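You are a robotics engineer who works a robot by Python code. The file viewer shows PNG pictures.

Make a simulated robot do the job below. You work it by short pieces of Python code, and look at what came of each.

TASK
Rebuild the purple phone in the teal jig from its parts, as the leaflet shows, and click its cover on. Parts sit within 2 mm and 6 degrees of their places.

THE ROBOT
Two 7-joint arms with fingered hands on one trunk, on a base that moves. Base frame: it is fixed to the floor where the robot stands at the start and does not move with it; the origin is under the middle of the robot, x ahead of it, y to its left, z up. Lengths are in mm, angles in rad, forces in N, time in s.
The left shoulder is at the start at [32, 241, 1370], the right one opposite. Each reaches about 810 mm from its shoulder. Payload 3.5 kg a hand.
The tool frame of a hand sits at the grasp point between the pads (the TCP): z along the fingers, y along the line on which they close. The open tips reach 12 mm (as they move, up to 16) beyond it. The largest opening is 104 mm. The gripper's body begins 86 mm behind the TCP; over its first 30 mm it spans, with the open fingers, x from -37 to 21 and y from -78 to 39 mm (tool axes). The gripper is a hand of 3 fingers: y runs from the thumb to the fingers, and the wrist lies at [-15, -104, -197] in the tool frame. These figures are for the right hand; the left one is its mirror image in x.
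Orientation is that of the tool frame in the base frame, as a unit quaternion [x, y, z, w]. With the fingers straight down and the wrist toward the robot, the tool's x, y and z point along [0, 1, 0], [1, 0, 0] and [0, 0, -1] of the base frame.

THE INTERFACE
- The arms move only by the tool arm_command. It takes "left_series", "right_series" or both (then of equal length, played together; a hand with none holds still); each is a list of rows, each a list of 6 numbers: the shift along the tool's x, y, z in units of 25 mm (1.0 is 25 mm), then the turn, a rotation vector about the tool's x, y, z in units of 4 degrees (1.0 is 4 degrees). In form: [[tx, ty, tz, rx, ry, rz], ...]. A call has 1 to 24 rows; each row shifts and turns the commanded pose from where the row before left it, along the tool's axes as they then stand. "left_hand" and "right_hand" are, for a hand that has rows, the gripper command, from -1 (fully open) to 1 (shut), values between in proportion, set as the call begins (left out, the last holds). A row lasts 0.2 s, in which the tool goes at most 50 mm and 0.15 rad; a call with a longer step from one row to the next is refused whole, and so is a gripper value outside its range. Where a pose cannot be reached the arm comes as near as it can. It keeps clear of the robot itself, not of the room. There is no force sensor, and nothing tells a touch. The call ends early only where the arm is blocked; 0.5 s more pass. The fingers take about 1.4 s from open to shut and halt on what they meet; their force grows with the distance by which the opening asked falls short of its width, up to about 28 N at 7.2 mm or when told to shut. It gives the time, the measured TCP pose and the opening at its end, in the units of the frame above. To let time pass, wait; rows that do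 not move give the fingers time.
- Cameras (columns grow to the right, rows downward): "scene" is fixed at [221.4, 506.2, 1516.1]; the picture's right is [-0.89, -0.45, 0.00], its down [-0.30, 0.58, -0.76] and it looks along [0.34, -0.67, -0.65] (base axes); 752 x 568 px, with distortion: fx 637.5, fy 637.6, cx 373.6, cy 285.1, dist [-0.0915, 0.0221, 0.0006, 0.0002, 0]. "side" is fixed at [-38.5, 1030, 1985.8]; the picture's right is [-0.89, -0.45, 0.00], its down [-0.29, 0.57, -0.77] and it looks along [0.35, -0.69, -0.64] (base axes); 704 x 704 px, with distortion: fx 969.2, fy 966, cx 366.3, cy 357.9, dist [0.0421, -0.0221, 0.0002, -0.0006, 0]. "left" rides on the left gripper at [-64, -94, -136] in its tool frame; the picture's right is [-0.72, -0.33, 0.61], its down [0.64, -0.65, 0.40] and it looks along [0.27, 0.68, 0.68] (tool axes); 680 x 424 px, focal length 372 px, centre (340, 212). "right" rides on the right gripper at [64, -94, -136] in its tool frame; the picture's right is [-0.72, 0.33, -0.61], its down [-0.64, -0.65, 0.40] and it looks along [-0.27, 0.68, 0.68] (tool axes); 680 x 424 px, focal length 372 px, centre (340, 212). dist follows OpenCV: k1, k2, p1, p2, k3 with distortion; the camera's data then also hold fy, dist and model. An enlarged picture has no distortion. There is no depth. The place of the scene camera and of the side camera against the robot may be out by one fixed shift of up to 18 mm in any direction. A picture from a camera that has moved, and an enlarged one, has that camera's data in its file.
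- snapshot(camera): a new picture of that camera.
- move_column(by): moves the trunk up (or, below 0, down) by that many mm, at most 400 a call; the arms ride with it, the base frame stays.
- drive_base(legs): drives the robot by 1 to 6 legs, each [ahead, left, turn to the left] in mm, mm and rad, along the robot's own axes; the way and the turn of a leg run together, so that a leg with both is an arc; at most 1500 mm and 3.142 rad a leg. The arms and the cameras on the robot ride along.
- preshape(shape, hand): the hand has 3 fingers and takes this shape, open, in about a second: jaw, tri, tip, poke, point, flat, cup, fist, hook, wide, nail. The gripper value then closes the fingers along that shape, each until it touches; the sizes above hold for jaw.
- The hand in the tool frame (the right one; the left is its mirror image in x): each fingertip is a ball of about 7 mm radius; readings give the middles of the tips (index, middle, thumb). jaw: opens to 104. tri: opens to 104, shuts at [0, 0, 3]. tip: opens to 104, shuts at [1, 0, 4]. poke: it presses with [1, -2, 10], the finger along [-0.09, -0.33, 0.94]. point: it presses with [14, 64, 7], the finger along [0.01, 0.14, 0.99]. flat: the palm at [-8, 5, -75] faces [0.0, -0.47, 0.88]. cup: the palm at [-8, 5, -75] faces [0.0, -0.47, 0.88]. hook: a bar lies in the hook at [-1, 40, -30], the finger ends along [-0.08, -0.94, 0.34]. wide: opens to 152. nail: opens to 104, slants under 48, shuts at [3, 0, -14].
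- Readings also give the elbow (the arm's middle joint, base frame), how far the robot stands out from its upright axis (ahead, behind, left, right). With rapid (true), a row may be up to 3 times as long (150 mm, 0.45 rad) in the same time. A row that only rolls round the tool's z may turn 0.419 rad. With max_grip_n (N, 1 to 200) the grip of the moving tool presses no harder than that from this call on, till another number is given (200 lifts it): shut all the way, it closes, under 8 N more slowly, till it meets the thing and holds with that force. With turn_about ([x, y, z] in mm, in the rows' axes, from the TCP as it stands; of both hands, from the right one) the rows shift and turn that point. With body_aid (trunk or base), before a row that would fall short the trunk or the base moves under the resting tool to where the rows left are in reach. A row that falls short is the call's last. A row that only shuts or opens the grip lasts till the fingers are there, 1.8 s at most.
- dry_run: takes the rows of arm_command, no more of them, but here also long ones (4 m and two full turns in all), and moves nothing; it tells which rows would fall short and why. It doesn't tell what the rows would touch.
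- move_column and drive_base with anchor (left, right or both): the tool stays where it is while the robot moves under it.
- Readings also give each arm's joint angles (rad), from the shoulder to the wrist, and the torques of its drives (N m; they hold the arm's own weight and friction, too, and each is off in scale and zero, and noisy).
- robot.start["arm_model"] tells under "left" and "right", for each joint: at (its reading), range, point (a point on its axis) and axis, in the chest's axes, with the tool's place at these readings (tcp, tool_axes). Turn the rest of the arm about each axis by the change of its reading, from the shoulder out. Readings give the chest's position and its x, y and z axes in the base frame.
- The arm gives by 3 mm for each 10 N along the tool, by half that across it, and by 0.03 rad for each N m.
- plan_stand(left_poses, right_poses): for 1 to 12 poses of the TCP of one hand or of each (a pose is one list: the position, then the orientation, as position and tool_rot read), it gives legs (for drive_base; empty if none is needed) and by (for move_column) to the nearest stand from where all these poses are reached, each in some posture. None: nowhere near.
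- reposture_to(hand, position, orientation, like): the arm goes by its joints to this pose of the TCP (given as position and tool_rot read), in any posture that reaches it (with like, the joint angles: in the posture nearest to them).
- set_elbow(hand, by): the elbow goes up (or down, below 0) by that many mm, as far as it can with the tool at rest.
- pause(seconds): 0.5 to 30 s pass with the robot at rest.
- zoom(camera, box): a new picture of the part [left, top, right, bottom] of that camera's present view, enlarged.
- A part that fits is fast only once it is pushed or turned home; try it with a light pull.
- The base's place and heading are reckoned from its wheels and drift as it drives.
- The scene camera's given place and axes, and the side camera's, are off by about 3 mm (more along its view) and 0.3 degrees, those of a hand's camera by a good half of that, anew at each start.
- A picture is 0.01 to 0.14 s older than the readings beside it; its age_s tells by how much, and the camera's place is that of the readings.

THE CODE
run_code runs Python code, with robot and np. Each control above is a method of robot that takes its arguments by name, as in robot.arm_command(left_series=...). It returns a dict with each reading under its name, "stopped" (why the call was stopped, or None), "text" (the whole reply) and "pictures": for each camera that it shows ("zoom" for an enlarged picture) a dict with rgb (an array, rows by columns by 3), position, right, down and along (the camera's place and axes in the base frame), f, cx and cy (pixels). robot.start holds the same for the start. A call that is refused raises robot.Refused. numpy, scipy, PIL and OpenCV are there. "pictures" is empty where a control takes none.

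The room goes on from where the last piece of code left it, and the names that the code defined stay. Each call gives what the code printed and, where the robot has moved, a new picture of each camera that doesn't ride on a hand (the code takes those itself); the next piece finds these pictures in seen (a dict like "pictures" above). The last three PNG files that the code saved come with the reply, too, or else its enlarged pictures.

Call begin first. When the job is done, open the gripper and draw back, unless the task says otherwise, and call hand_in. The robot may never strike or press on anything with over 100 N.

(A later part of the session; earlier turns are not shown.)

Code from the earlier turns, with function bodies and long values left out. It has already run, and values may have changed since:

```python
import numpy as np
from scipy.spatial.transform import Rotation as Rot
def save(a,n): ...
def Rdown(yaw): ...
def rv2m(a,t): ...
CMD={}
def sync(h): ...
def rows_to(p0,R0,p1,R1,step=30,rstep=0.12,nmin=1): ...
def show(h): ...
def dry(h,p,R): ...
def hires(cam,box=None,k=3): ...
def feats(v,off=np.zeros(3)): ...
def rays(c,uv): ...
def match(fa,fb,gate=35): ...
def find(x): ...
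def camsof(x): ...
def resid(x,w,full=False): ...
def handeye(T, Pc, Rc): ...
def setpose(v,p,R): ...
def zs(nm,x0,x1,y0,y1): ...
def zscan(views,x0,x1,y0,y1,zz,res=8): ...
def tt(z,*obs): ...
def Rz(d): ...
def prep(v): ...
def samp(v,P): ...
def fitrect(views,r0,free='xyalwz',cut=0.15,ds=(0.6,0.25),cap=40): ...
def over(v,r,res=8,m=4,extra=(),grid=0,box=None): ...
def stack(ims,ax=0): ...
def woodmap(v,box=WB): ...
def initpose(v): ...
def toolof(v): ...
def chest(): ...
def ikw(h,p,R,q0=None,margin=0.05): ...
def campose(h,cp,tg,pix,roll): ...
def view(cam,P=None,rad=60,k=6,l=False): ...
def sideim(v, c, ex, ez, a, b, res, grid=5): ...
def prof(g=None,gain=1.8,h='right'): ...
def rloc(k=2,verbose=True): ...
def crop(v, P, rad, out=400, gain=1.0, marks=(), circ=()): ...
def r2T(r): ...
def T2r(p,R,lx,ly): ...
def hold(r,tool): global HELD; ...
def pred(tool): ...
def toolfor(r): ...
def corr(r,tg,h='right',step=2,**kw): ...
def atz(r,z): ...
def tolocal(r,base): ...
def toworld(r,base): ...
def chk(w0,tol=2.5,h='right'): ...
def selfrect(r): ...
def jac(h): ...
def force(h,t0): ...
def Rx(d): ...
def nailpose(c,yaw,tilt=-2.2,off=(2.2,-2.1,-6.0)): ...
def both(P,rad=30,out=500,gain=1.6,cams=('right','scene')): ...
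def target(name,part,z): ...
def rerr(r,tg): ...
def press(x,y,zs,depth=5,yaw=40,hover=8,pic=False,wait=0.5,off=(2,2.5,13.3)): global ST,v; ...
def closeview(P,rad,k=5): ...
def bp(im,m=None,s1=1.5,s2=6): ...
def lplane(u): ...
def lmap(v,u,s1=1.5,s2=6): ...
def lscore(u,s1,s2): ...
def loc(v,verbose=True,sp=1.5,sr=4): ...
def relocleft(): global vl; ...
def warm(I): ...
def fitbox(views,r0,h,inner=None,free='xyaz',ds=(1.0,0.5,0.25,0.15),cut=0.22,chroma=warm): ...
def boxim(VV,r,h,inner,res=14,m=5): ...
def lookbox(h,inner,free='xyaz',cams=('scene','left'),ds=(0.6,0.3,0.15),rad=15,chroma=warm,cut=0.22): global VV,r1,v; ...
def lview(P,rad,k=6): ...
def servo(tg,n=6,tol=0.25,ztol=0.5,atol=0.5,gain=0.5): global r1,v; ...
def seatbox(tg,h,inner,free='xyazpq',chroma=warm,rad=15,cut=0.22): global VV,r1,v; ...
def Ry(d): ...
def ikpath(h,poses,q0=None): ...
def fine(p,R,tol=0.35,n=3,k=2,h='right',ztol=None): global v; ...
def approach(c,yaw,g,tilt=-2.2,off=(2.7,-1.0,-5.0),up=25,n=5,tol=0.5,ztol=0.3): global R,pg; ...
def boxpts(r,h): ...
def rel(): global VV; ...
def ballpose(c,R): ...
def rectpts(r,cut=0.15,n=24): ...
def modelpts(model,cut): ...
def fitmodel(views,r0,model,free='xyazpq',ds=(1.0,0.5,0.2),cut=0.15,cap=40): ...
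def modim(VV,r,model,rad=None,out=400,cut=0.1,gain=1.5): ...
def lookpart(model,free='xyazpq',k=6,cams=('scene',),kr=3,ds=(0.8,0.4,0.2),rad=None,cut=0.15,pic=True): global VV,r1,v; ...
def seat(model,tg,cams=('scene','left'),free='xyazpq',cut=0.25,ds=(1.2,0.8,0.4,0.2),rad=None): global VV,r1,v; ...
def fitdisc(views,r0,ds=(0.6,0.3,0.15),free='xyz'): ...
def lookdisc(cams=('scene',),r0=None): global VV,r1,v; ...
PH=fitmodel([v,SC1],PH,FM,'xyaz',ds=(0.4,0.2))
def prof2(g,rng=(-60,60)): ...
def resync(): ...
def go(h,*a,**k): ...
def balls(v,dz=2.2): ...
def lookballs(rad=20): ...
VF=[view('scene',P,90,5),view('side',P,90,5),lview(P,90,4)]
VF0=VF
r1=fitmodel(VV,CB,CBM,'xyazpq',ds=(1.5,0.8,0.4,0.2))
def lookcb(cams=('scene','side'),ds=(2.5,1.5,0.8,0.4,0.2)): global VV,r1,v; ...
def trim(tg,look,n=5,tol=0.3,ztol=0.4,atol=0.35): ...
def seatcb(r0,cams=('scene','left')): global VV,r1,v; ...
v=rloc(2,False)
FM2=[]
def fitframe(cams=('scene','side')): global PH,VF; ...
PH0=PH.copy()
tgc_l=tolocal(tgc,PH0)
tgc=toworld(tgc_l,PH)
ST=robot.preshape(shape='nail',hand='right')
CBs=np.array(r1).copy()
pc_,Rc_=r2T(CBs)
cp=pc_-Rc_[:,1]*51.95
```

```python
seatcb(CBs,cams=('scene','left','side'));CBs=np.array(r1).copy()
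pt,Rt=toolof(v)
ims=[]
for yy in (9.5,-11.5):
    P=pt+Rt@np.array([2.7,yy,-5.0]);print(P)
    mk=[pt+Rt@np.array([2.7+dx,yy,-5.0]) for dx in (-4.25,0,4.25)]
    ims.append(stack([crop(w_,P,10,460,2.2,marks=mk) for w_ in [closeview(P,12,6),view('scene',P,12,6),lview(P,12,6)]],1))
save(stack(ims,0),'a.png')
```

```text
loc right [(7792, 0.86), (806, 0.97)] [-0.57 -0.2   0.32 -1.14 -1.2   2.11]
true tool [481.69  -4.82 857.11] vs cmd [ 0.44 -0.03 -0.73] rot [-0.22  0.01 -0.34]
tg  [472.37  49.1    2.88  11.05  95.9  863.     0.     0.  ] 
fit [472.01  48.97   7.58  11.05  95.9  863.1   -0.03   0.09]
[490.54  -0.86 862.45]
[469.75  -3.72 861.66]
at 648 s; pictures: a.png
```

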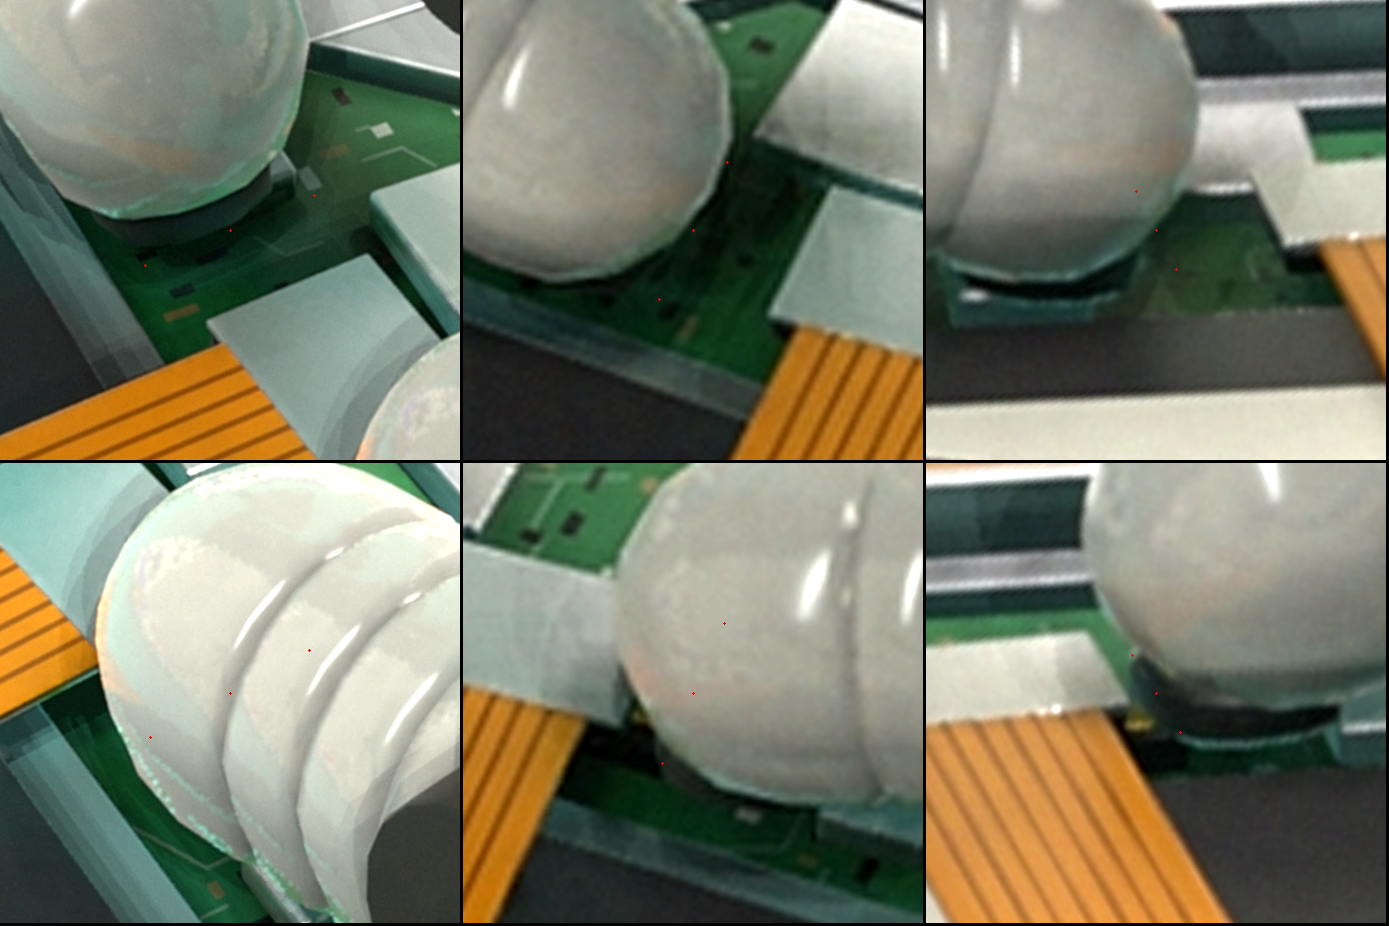

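```python
go('right',g=0.9,nmin=5,max_grip_n=3)
print(ST['right_fingertips'])
seatcb(CBs,cams=('scene','left','side'));hold(r1,toolof(v))
```

```text
right p [481.6  -4.5 856.9] err [-0.09  0.32 -0.21] rerr [-0.01 -0.02  0.04] w 8.9 elb [322.2, -310.3, 1055.8] chz 1253.1 stop None
[[3.6, 11.2, -13.8], [-9.4, -4.4, -53.6], [1.8, -14.4, -15.4]]
loc right [(7840, 0.82), (842, 0.96)] [-0.36 -0.05  0.52  0.48 -0.35 -0.37]
true tool [481.27  -4.53 857.44] vs cmd [-0.43  0.3   0.32] rot [ 0.01 -0.04  0.02]
loc left [(20000, 0.83)] [-0.03 -2.89 -2.57 -1.33 -0.92  2.64]
tg  [472.37  49.1    2.88  11.05  95.9  863.     0.     0.  ] 
fit [472.16  49.     7.88  11.05  95.9  863.12   0.07   0.09]
held at [54.25 -1.5  -5.94]
at 650 s; pictures: scene, side, a.png
```

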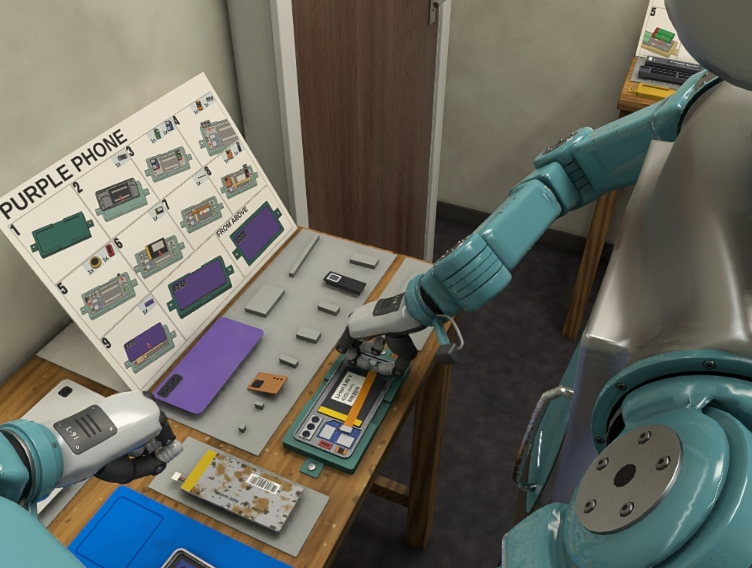

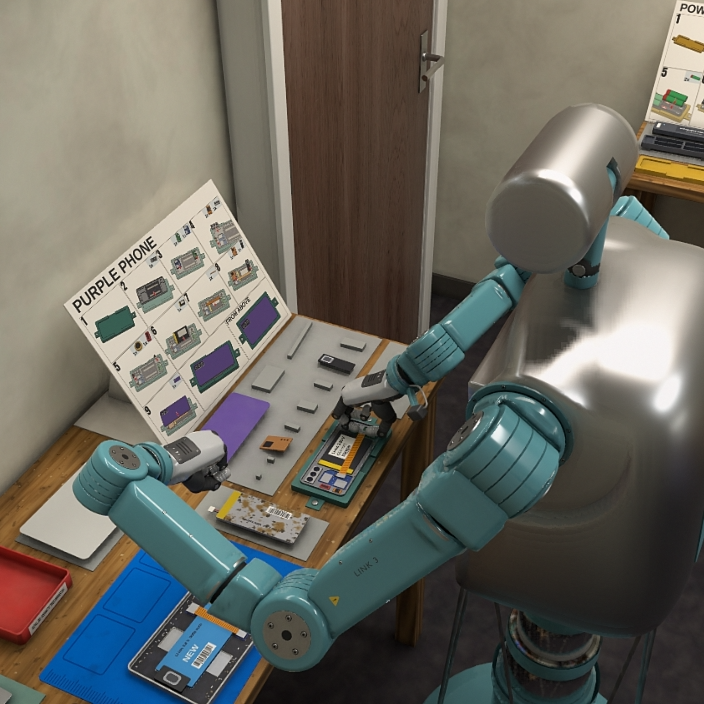

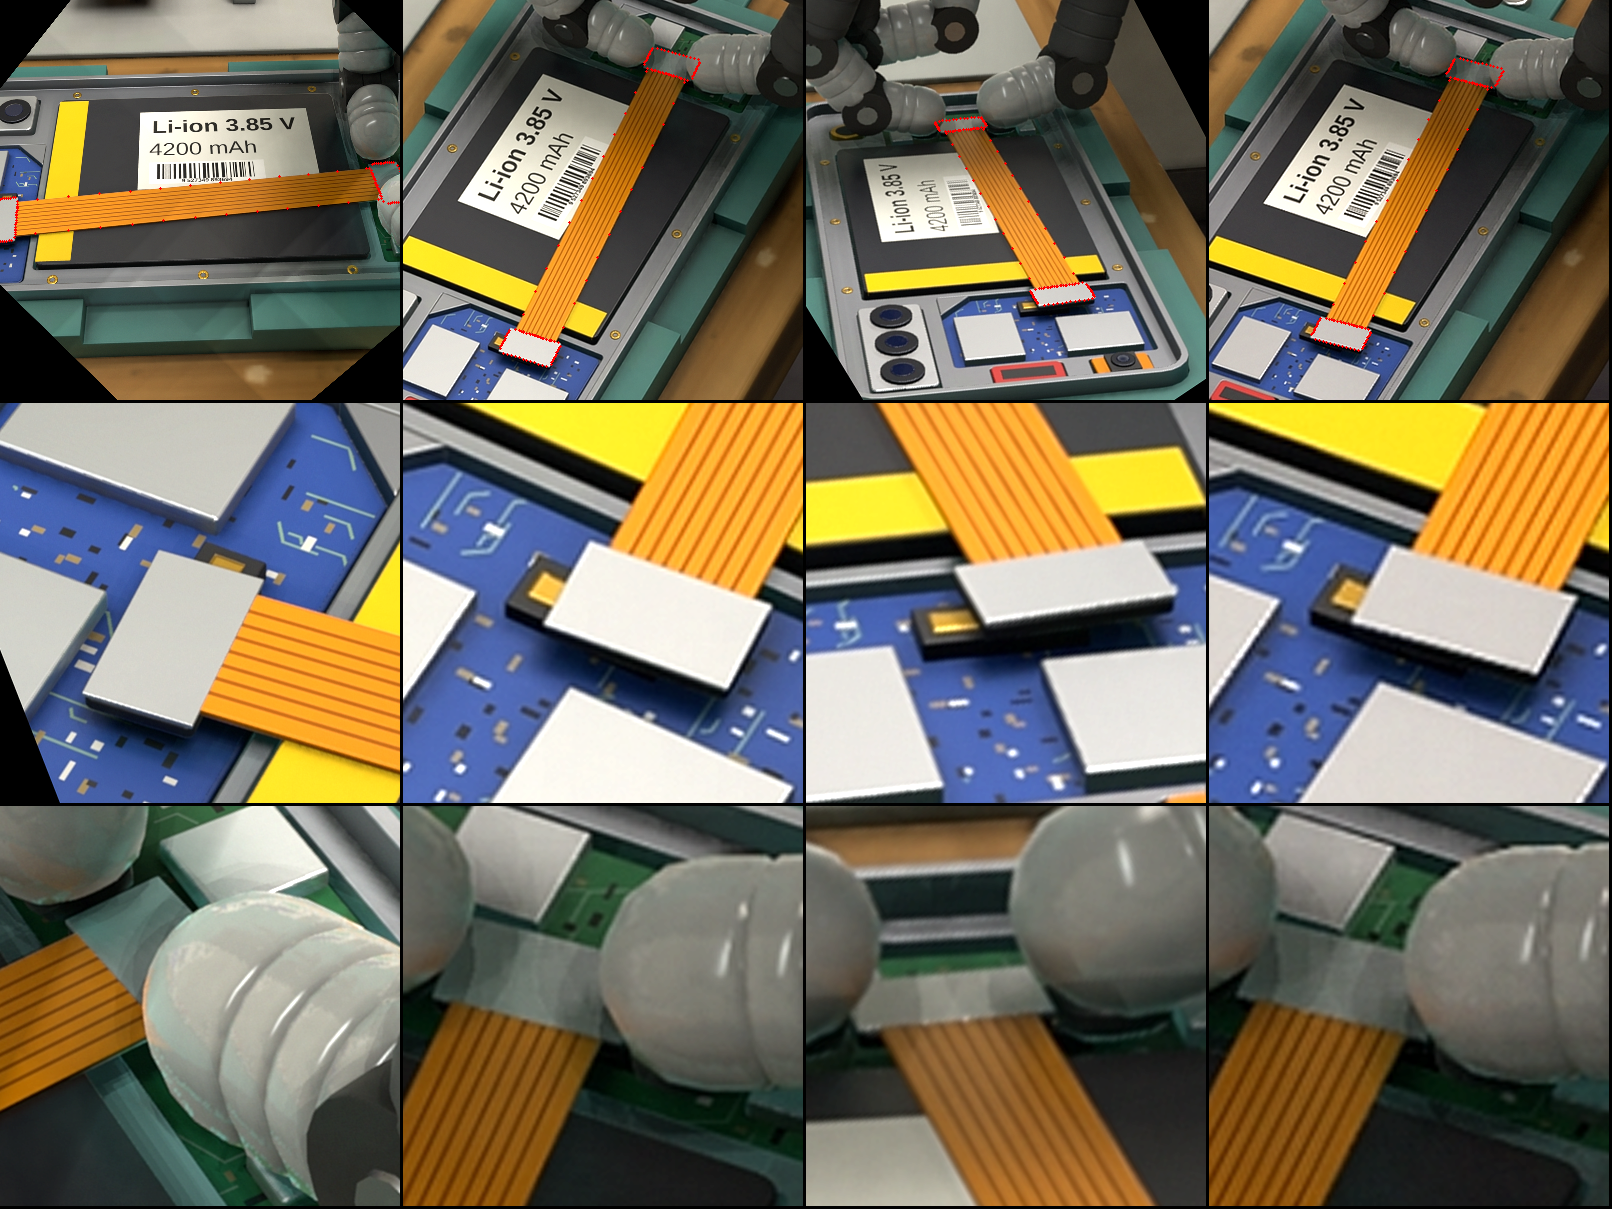

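```python
def planar(r,tg,dz=0,soft=False,step=1.5):
    e=np.r_[tg[:2]-r[:2],dz];da=tg[2]-r[2]
    if soft: e[:2]=np.sign(e[:2])*np.maximum(np.abs(e[:2])*0.5,np.abs(e[:2])-0.35);da=np.sign(da)*max(abs(da)*0.5,abs(da)-0.25)
    p=np.r_[r[:2],r[5]];pc,Rc=CMD['right'];dR=Rot.from_rotvec([0,0,da],degrees=True).as_matrix()
    go('right',p+e+dR@(pc-p),dR@Rc,step=step,rstep=0.03,v=False)
planar(r1,tgc,dz=0.5)
seatcb(tgc,cams=('scene','left','side'));print(ST['right_fingertips'])
```

```text
loc right [(8354, 0.81), (657, 0.89)] [-0.25 -0.15  1.17 -0.99  1.62 -0.62]
true tool [477.3   -4.84 858.16] vs cmd [0.51 0.18 0.23] rot [0.1  0.03 0.04]
loc left [(20000, 0.84)] [ 0.02 -2.84 -2.5  -1.27 -0.53  2.6 ]
tg  [472.37  49.1    2.88  11.05  95.9  863.     0.     0.  ] 
fit [471.73  48.69   7.41  11.05  95.9  863.23  -0.05   0.31]
[[3.8, 9.0, -14.5], [-9.4, -4.4, -53.6], [2.8, -10.4, -15.7]]
at 651 s; pictures: scene, side, a.png
```

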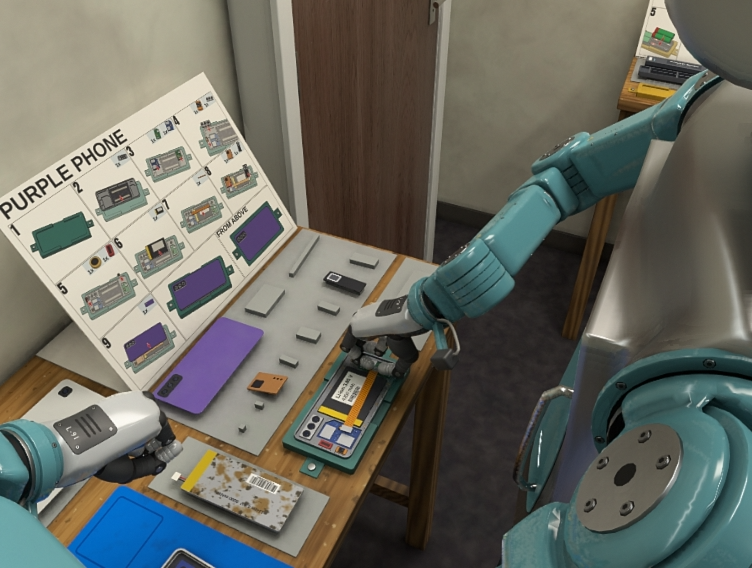

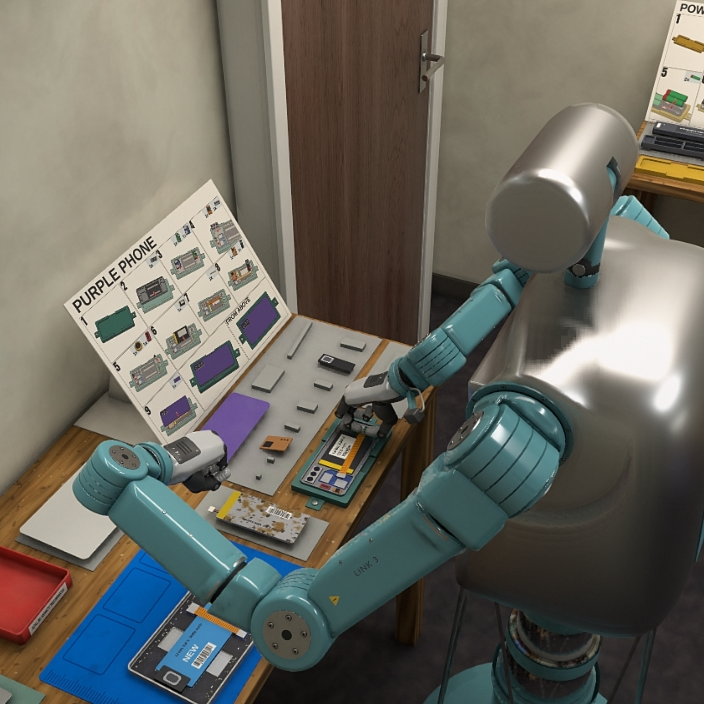

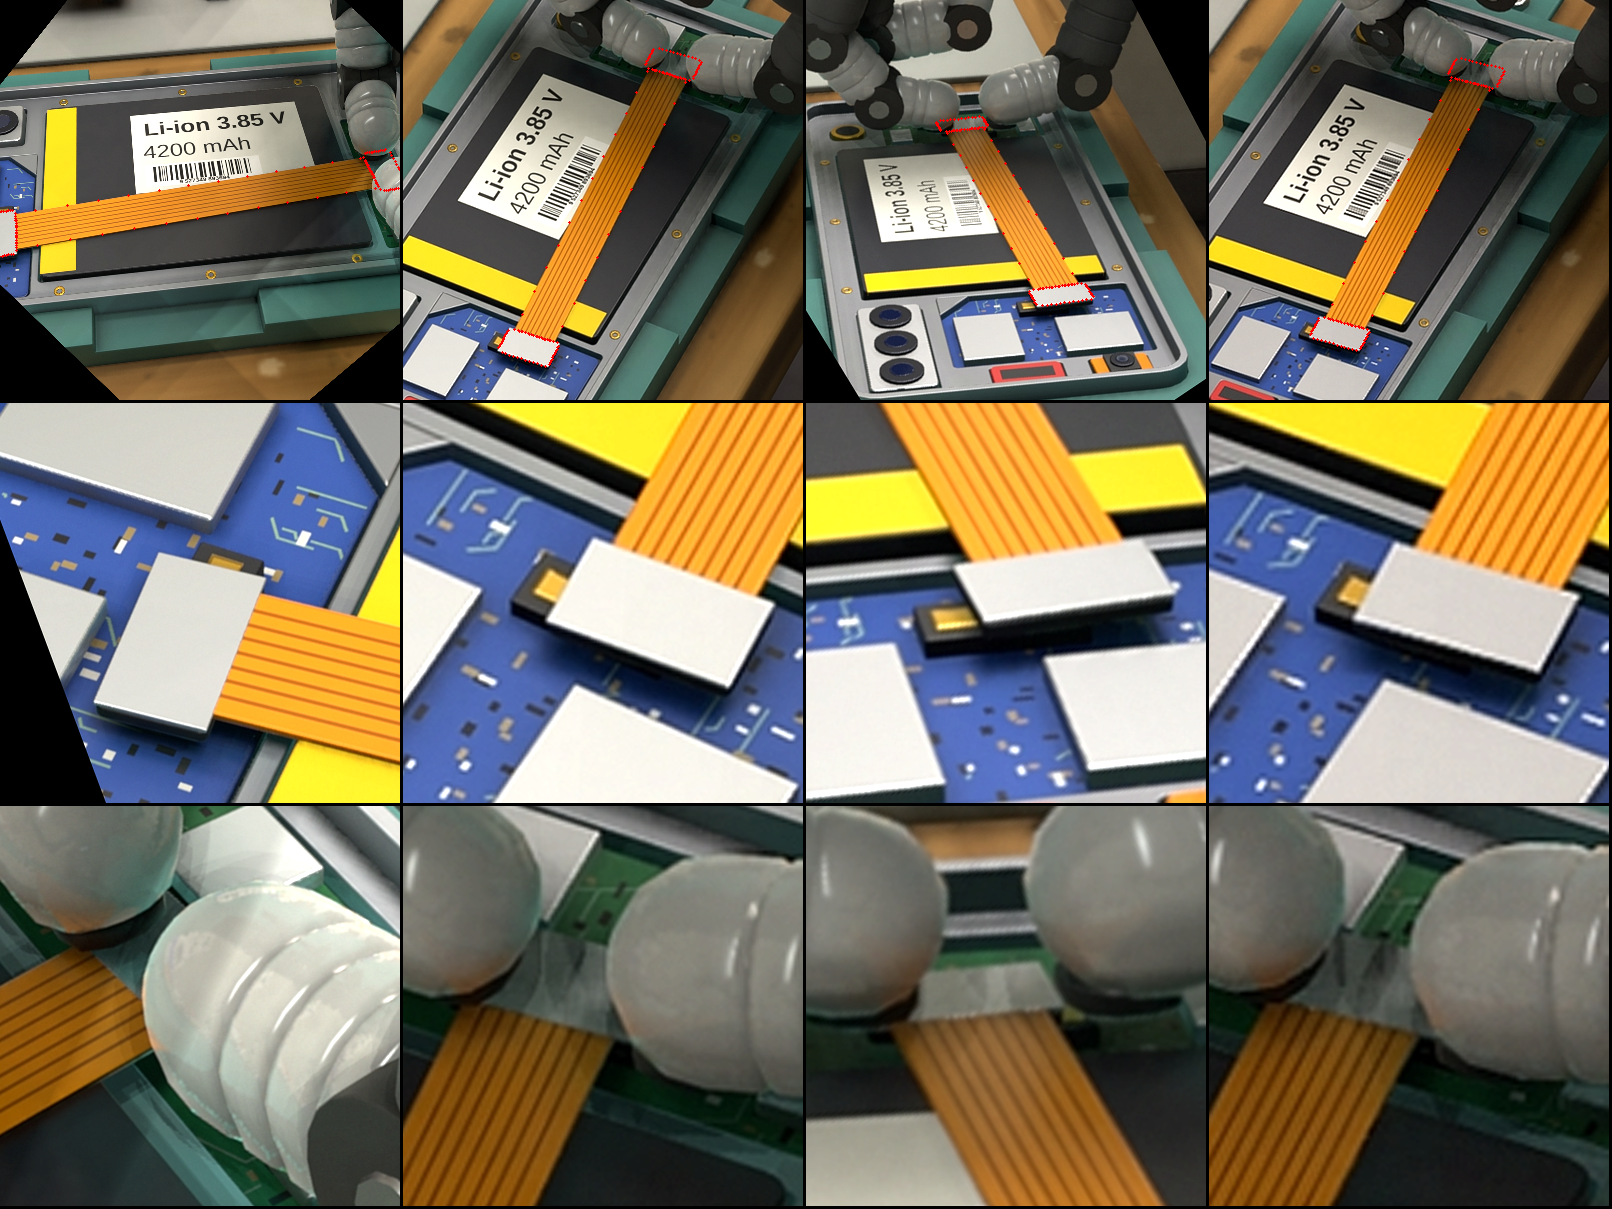

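```python
CBs=np.array(r1).copy()
go('right',CMD['right'][0]+[0,0,10],step=3,v=False)
go('right',g=0.24,nmin=3,max_grip_n=4)
print(ST['right_fingertips'])
pc_,Rc_=r2T(CBs);cp=pc_-Rc_[:,1]*51.95;print(cp)
R=Rdown(3)@Rx(-1.2)
yi=ST['right_fingertips'][0][1]-4.3   # index nail tip
e_=cp+Rc_[:,0]*(7+2.5);e_[2]=861.6
pg=e_-R@np.array([2.7,yi,-5.0])
v=rloc(2,False);resync()
go('right',pg+[0,0,9],R,step=6,v=False)
fine(pg+[0,0,7],R,n=2,tol=0.6)
both(cp+[-8,0,0],40,460,cams=('right','scene','left'))
```

```text
right p [478.   -3.3 867.8] err [ 0.7   1.54 -0.36] rerr [ 0.06 -0.09  0.04] w 38.8 elb [322.0, -301.5, 1055.4] chz 1252.6 stop None
[[1.5, 26.2, -12.9], [-9.8, -4.0, -47.0], [2.3, -26.9, -14.7]]
[478.44  -2.82 863.24]
fine err [ 1.    0.05 -3.53] [0.51 0.12 0.1 ]
fine err [ 0.56  0.94 -0.35] [ 0.09 -0.04  0.12]
loc left [(20000, 0.83)] [-0.04 -2.95 -2.45 -1.17 -0.63  2.58]
at 655 s; pictures: scene, side, a.png
```

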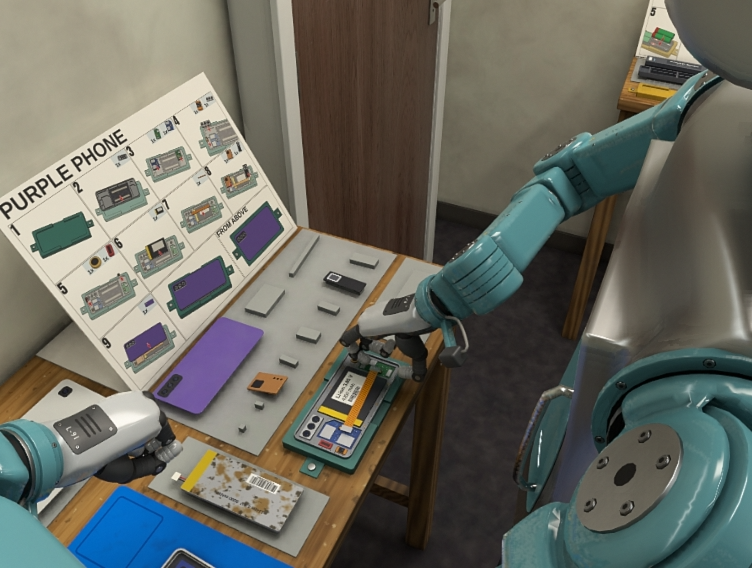

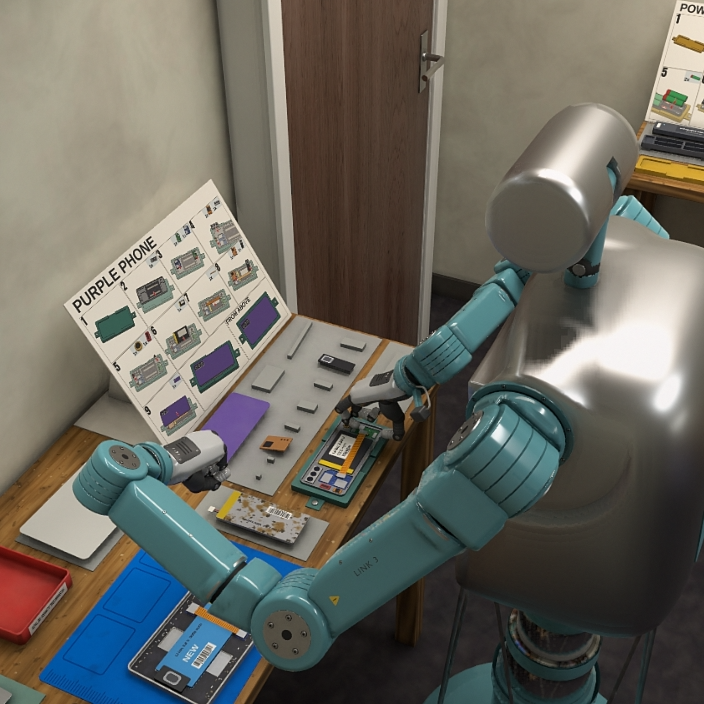

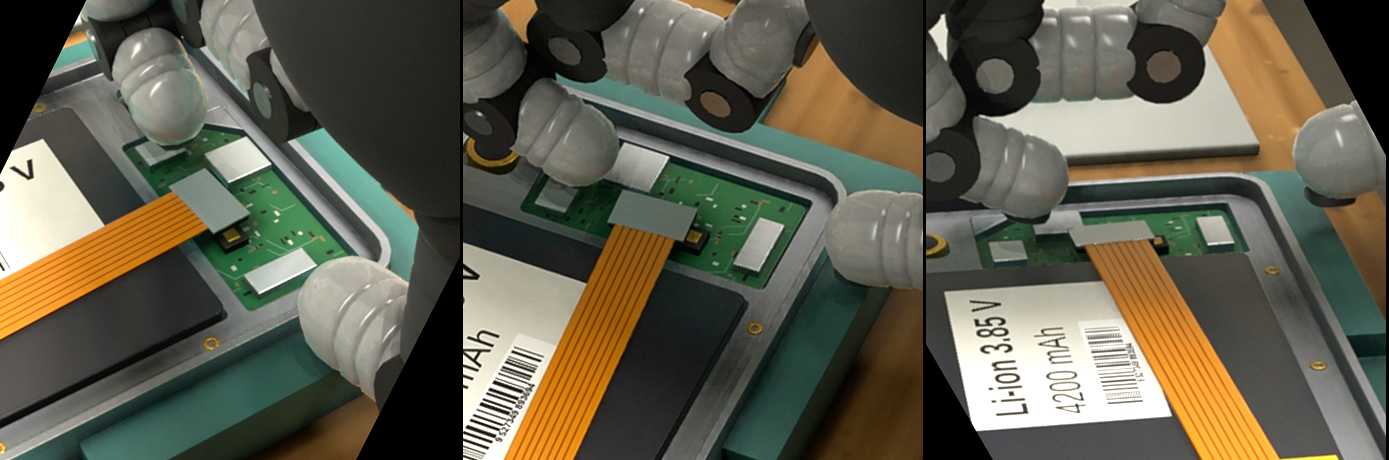

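```python
go('right',CMD['right'][0]+[0,0.5,-6.5],step=2,v=False)
fine(pg,R,n=3,tol=0.7,ztol=0.35)
fitframe();tgc=toworld(tgc_l,PH)
def plugs(r):
    p,R_=r2T(r);return [tolocal(np.r_[(p+s*51.95*R_[:,1])[:2],0,1,1,863,0,0],PH)[:2] for s in (1,-1)]
print('target',plugs(tgc))
go('right',CMD['right'][0]+[-3.5,0,0],step=1.2,v=False)
seatcb(CBs,cams=('scene','left','side'));print(plugs(r1),toolof(v)[0]-pg)
```

```text
fine err [-0.78 -0.09 -0.57] [-0.2   0.02  0.04]
fine err [-0.27 -0.3  -0.5 ] [-0.09 -0.03  0.04]
fine err [-0.19 -0.27 -0.44] [-0.16 -0.03  0.01]
frame [483.29  58.16   2.64  76.67 163.65 864.4    0.     0.  ] was [483.88  58.23   2.69  76.67 163.65 864.4    0.     0.  ]
target [array([-12.09,  43.36]), array([-11.75, -60.53])]
loc right [(6687, 0.86)] [ 0.91 -1.11  0.57 -0.75  0.8  -1.74]
true tool [462.6   -5.98 856.13] vs cmd [-0.15 -0.86  1.21] rot [-0.04 -0.13 -0.1 ]
loc left [(20000, 0.84)] [-0.11 -2.94 -2.53 -1.31 -0.71  2.64]
tg  [471.78  49.03   2.83  11.05  95.9  863.     0.     0.  ] 
fit [471.73  48.61   7.25  11.05  95.9  863.15   0.04   0.03]
[array([-16.16,  42.78]), array([ -7.81, -60.78])] [-3.64 -0.55 -0.01]
at 658 s; pictures: scene, side, a.png
```

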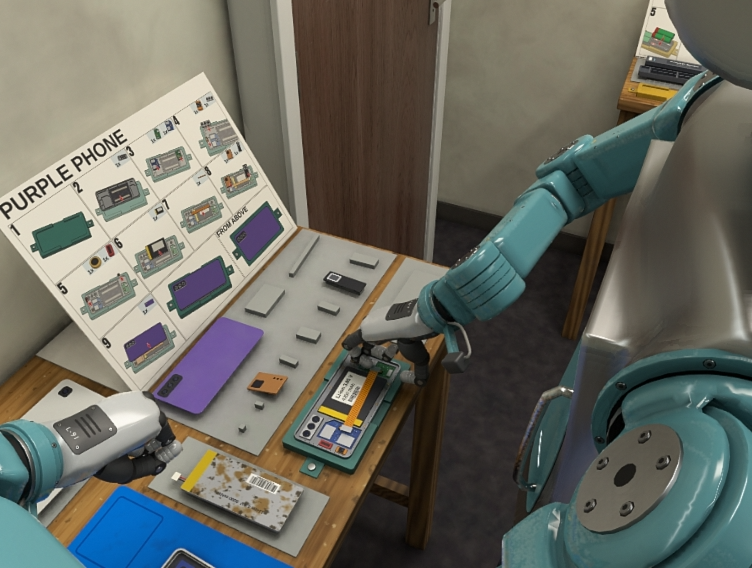

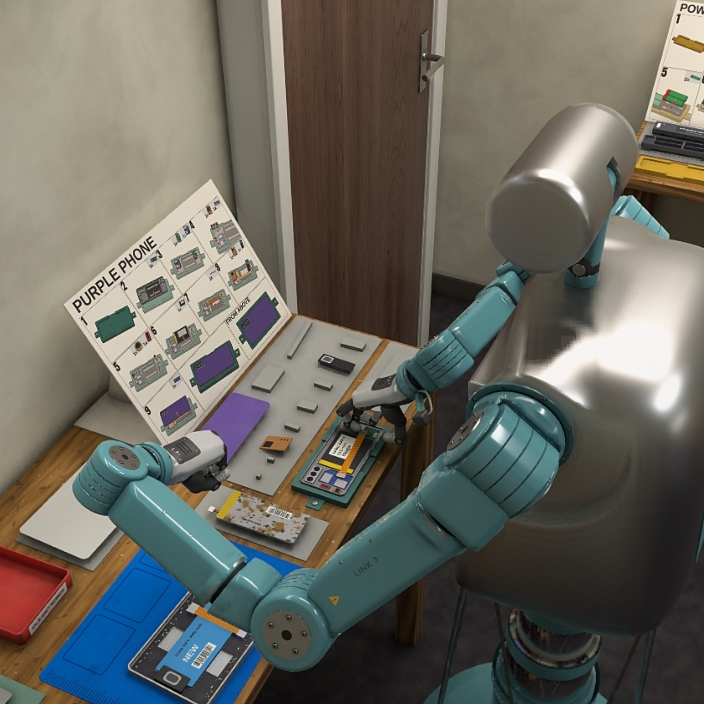

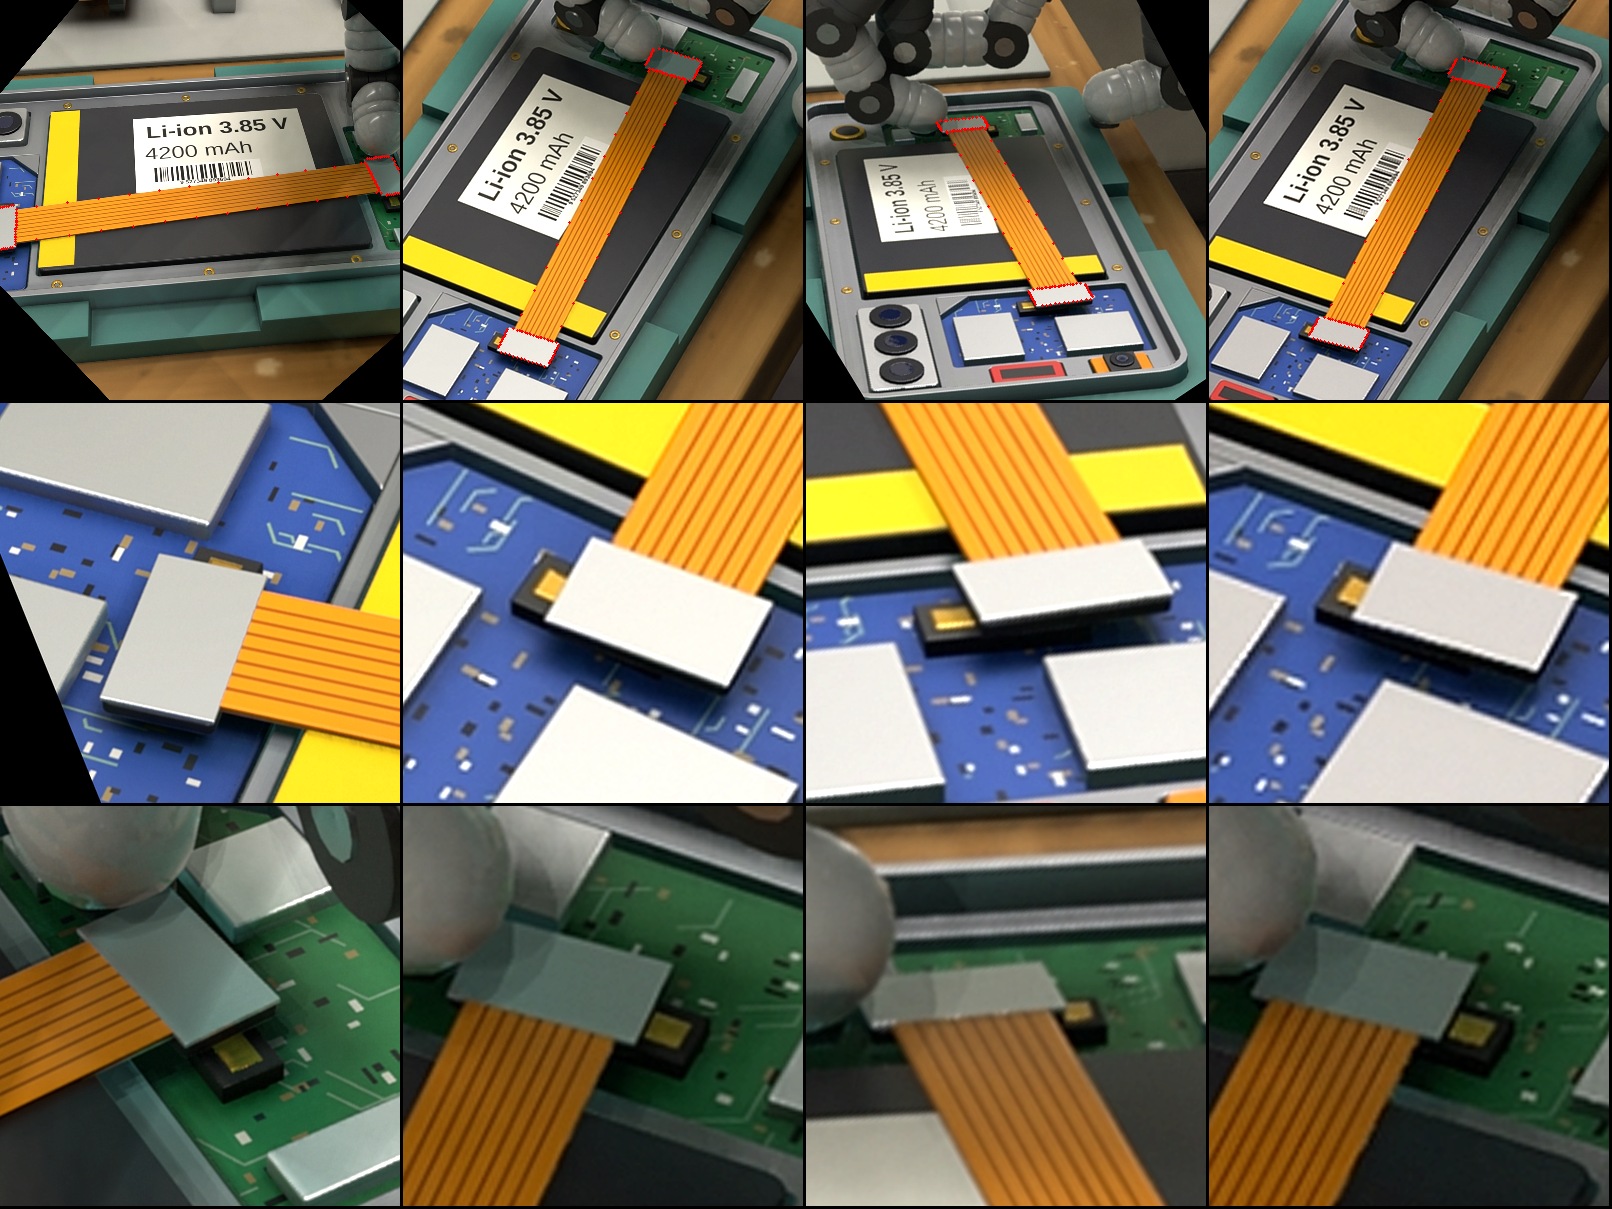

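```python
go('right',CMD['right'][0]+[-2.5,0.3,-0.5],step=1.2,v=False)
seatcb(r1,cams=('scene','left','side'));print(plugs(r1),toolof(v)[0]-pg)
```

```text
loc right [(6792, 0.84)] [ 0.43  0.04  0.58 -1.12 -0.55  0.77]
true tool [461.65  -5.83 856.51] vs cmd [ 1.55 -0.15  0.87] rot [-0.01 -0.24 -0.1 ]
loc left [(20000, 0.82)] [-0.11 -2.93 -2.54 -1.35 -0.9   2.67]
tg  [471.78  49.03   2.83  11.05  95.9  863.     0.     0.  ] 
fit [471.73  48.59   7.18  11.05  95.9  863.11   0.07   0.01]
[array([-16.1 ,  42.76]), array([ -7.87, -60.81])] [-4.59 -0.4   0.37]
at 659 s; pictures: scene, side, a.png
```

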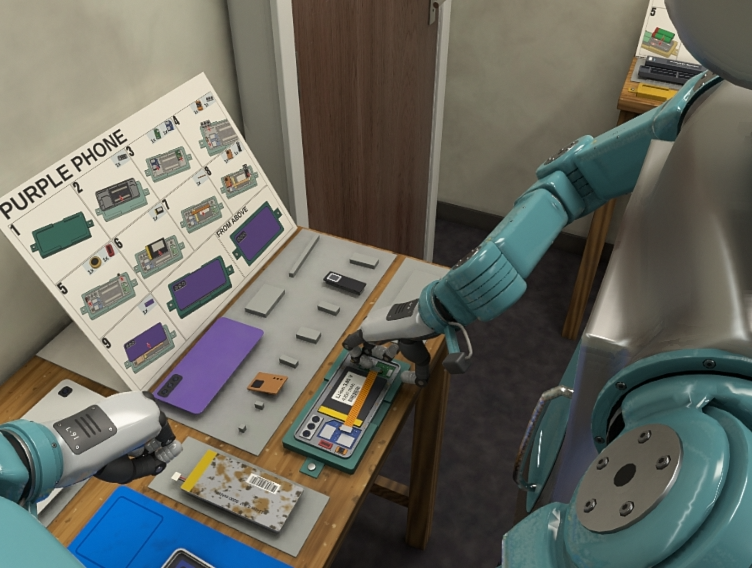

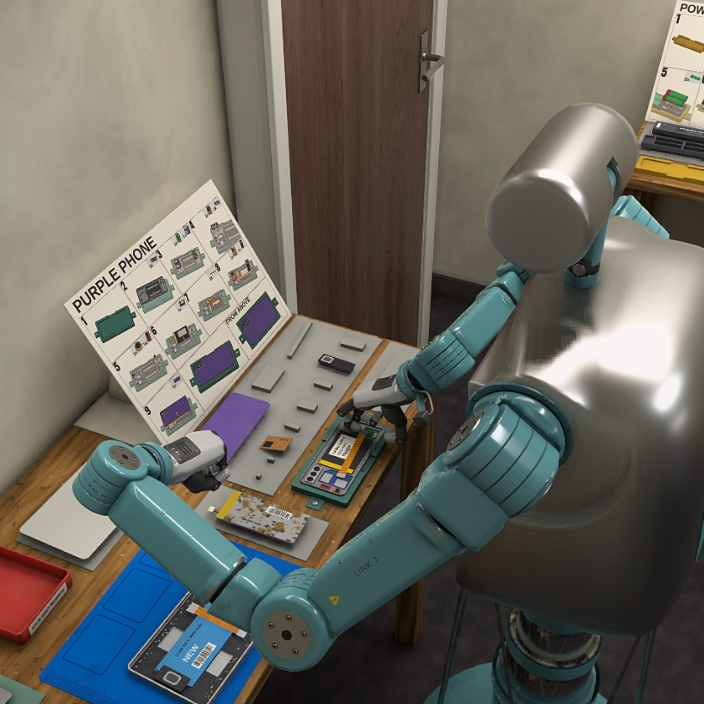

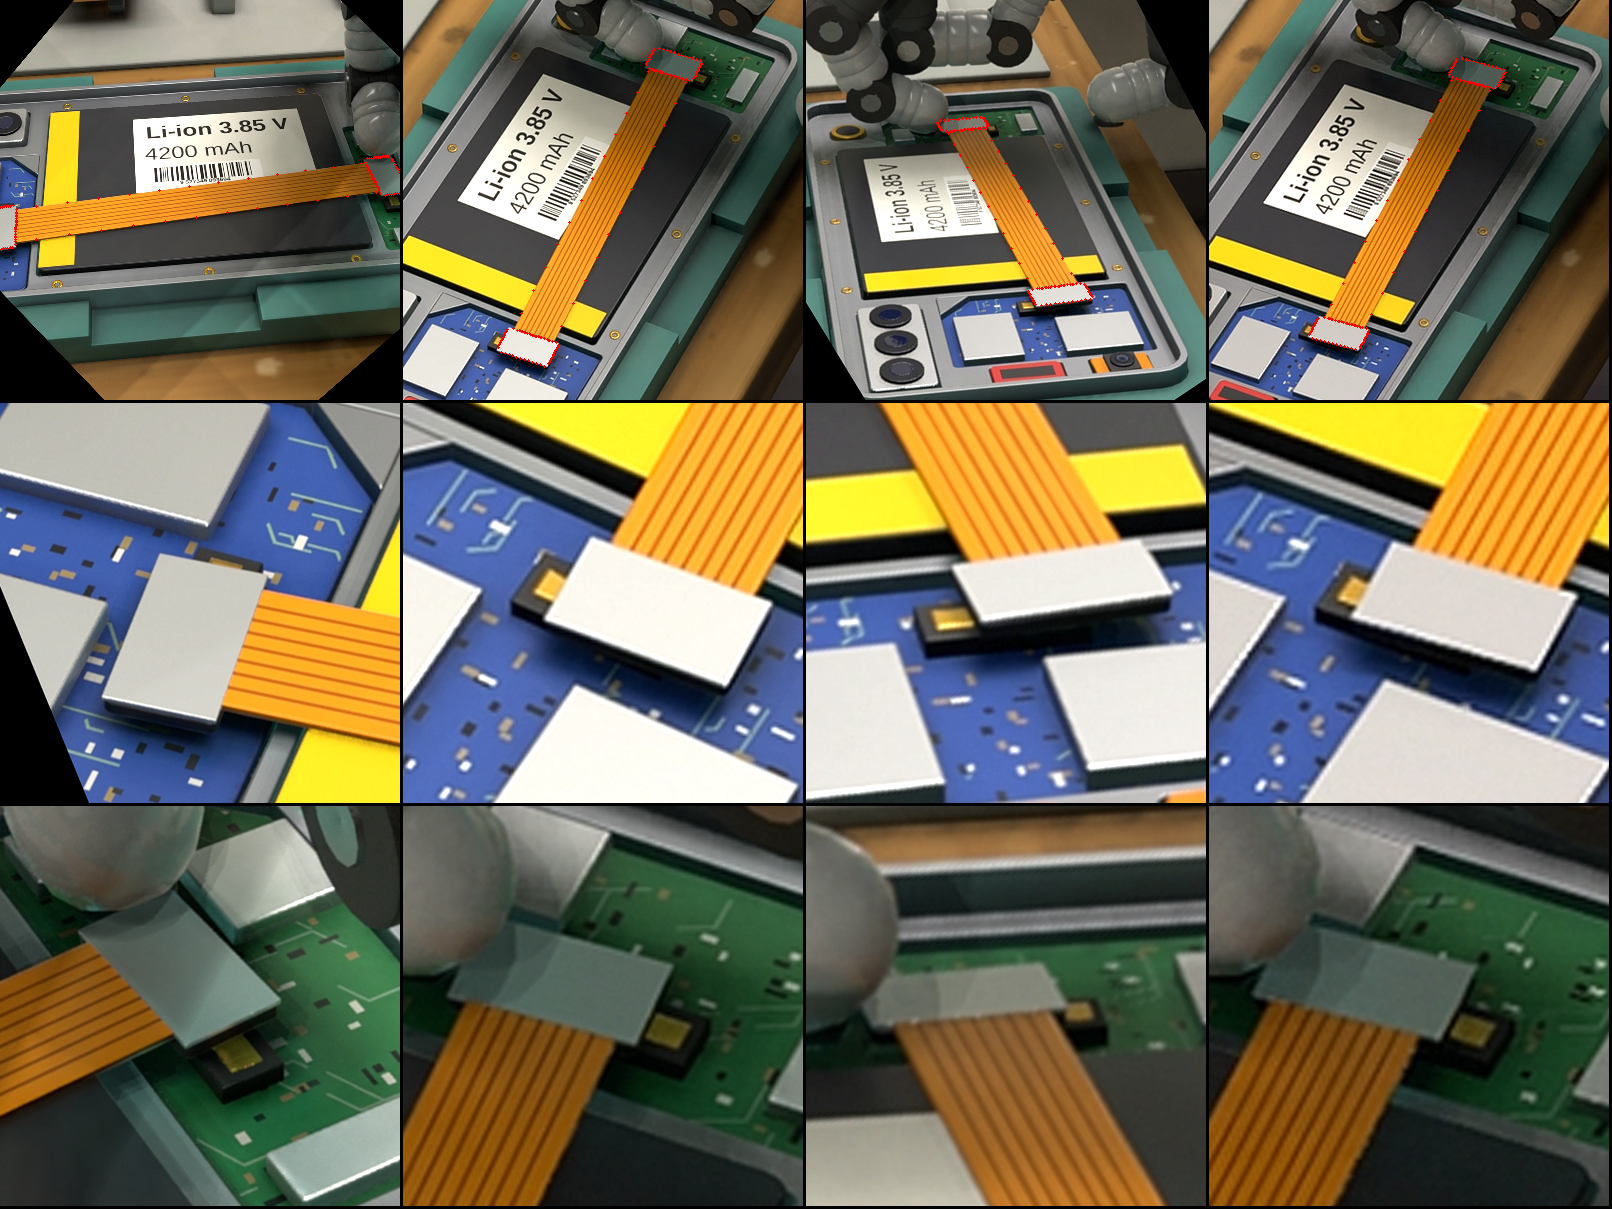

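```python
t1=np.array(ST['right_joint torques']);print(ST['right_fingertips']);show('right')
pt,Rt=toolof(v)
P=np.array([485.5,-2,862])
im1=stack([crop(w_,P,12,460,2.4) for w_ in [closeview(P,14,6),view('scene',P,14,6),lview(P,14,6)]],1)
go('right',CMD['right'][0]+[2.5,0,1.5],step=1.2,v=False)
print('force before easing',-force('right',t1));print(ST['right_fingertips'])
v=rloc(3);print(toolof(v)[0]-pg)
im2=stack([crop(w_,P,12,460,2.4) for w_ in [closeview(P,14,6),view('scene',P,14,6),lview(P,14,6)]],1)
save(stack([im1,im2],0),'a.png')
```

```text
[[1.0, 28.2, -13.7], [-9.8, -4.0, -47.0], [2.3, -27.6, -15.1]]
right p [461.1  -5.8 855.8] err [-0.55  0.03 -0.71] rerr [ 0.06  0.03 -0.04] w 41.5 elb [312.8, -303.3, 1046.2] chz 1252.6 stop None
force before easing [2.31 0.62 1.96]
[[1.4, 26.7, -14.2], [-9.8, -4.0, -47.0], [1.5, -28.1, -14.5]]
loc right [(6892, 0.86)] [ 0.07 -0.73  0.92  0.15  0.86 -0.34]
true tool [462.83  -5.94 856.73] vs cmd [-1.32 -0.11 -1.28] rot [-0.1   0.24  0.1 ]
[-3.4  -0.51  0.58]
loc left [(20000, 0.84)] [-0.02 -2.85 -2.47 -1.28 -0.77  2.53]
at 660 s; pictures: scene, side, a.png
```

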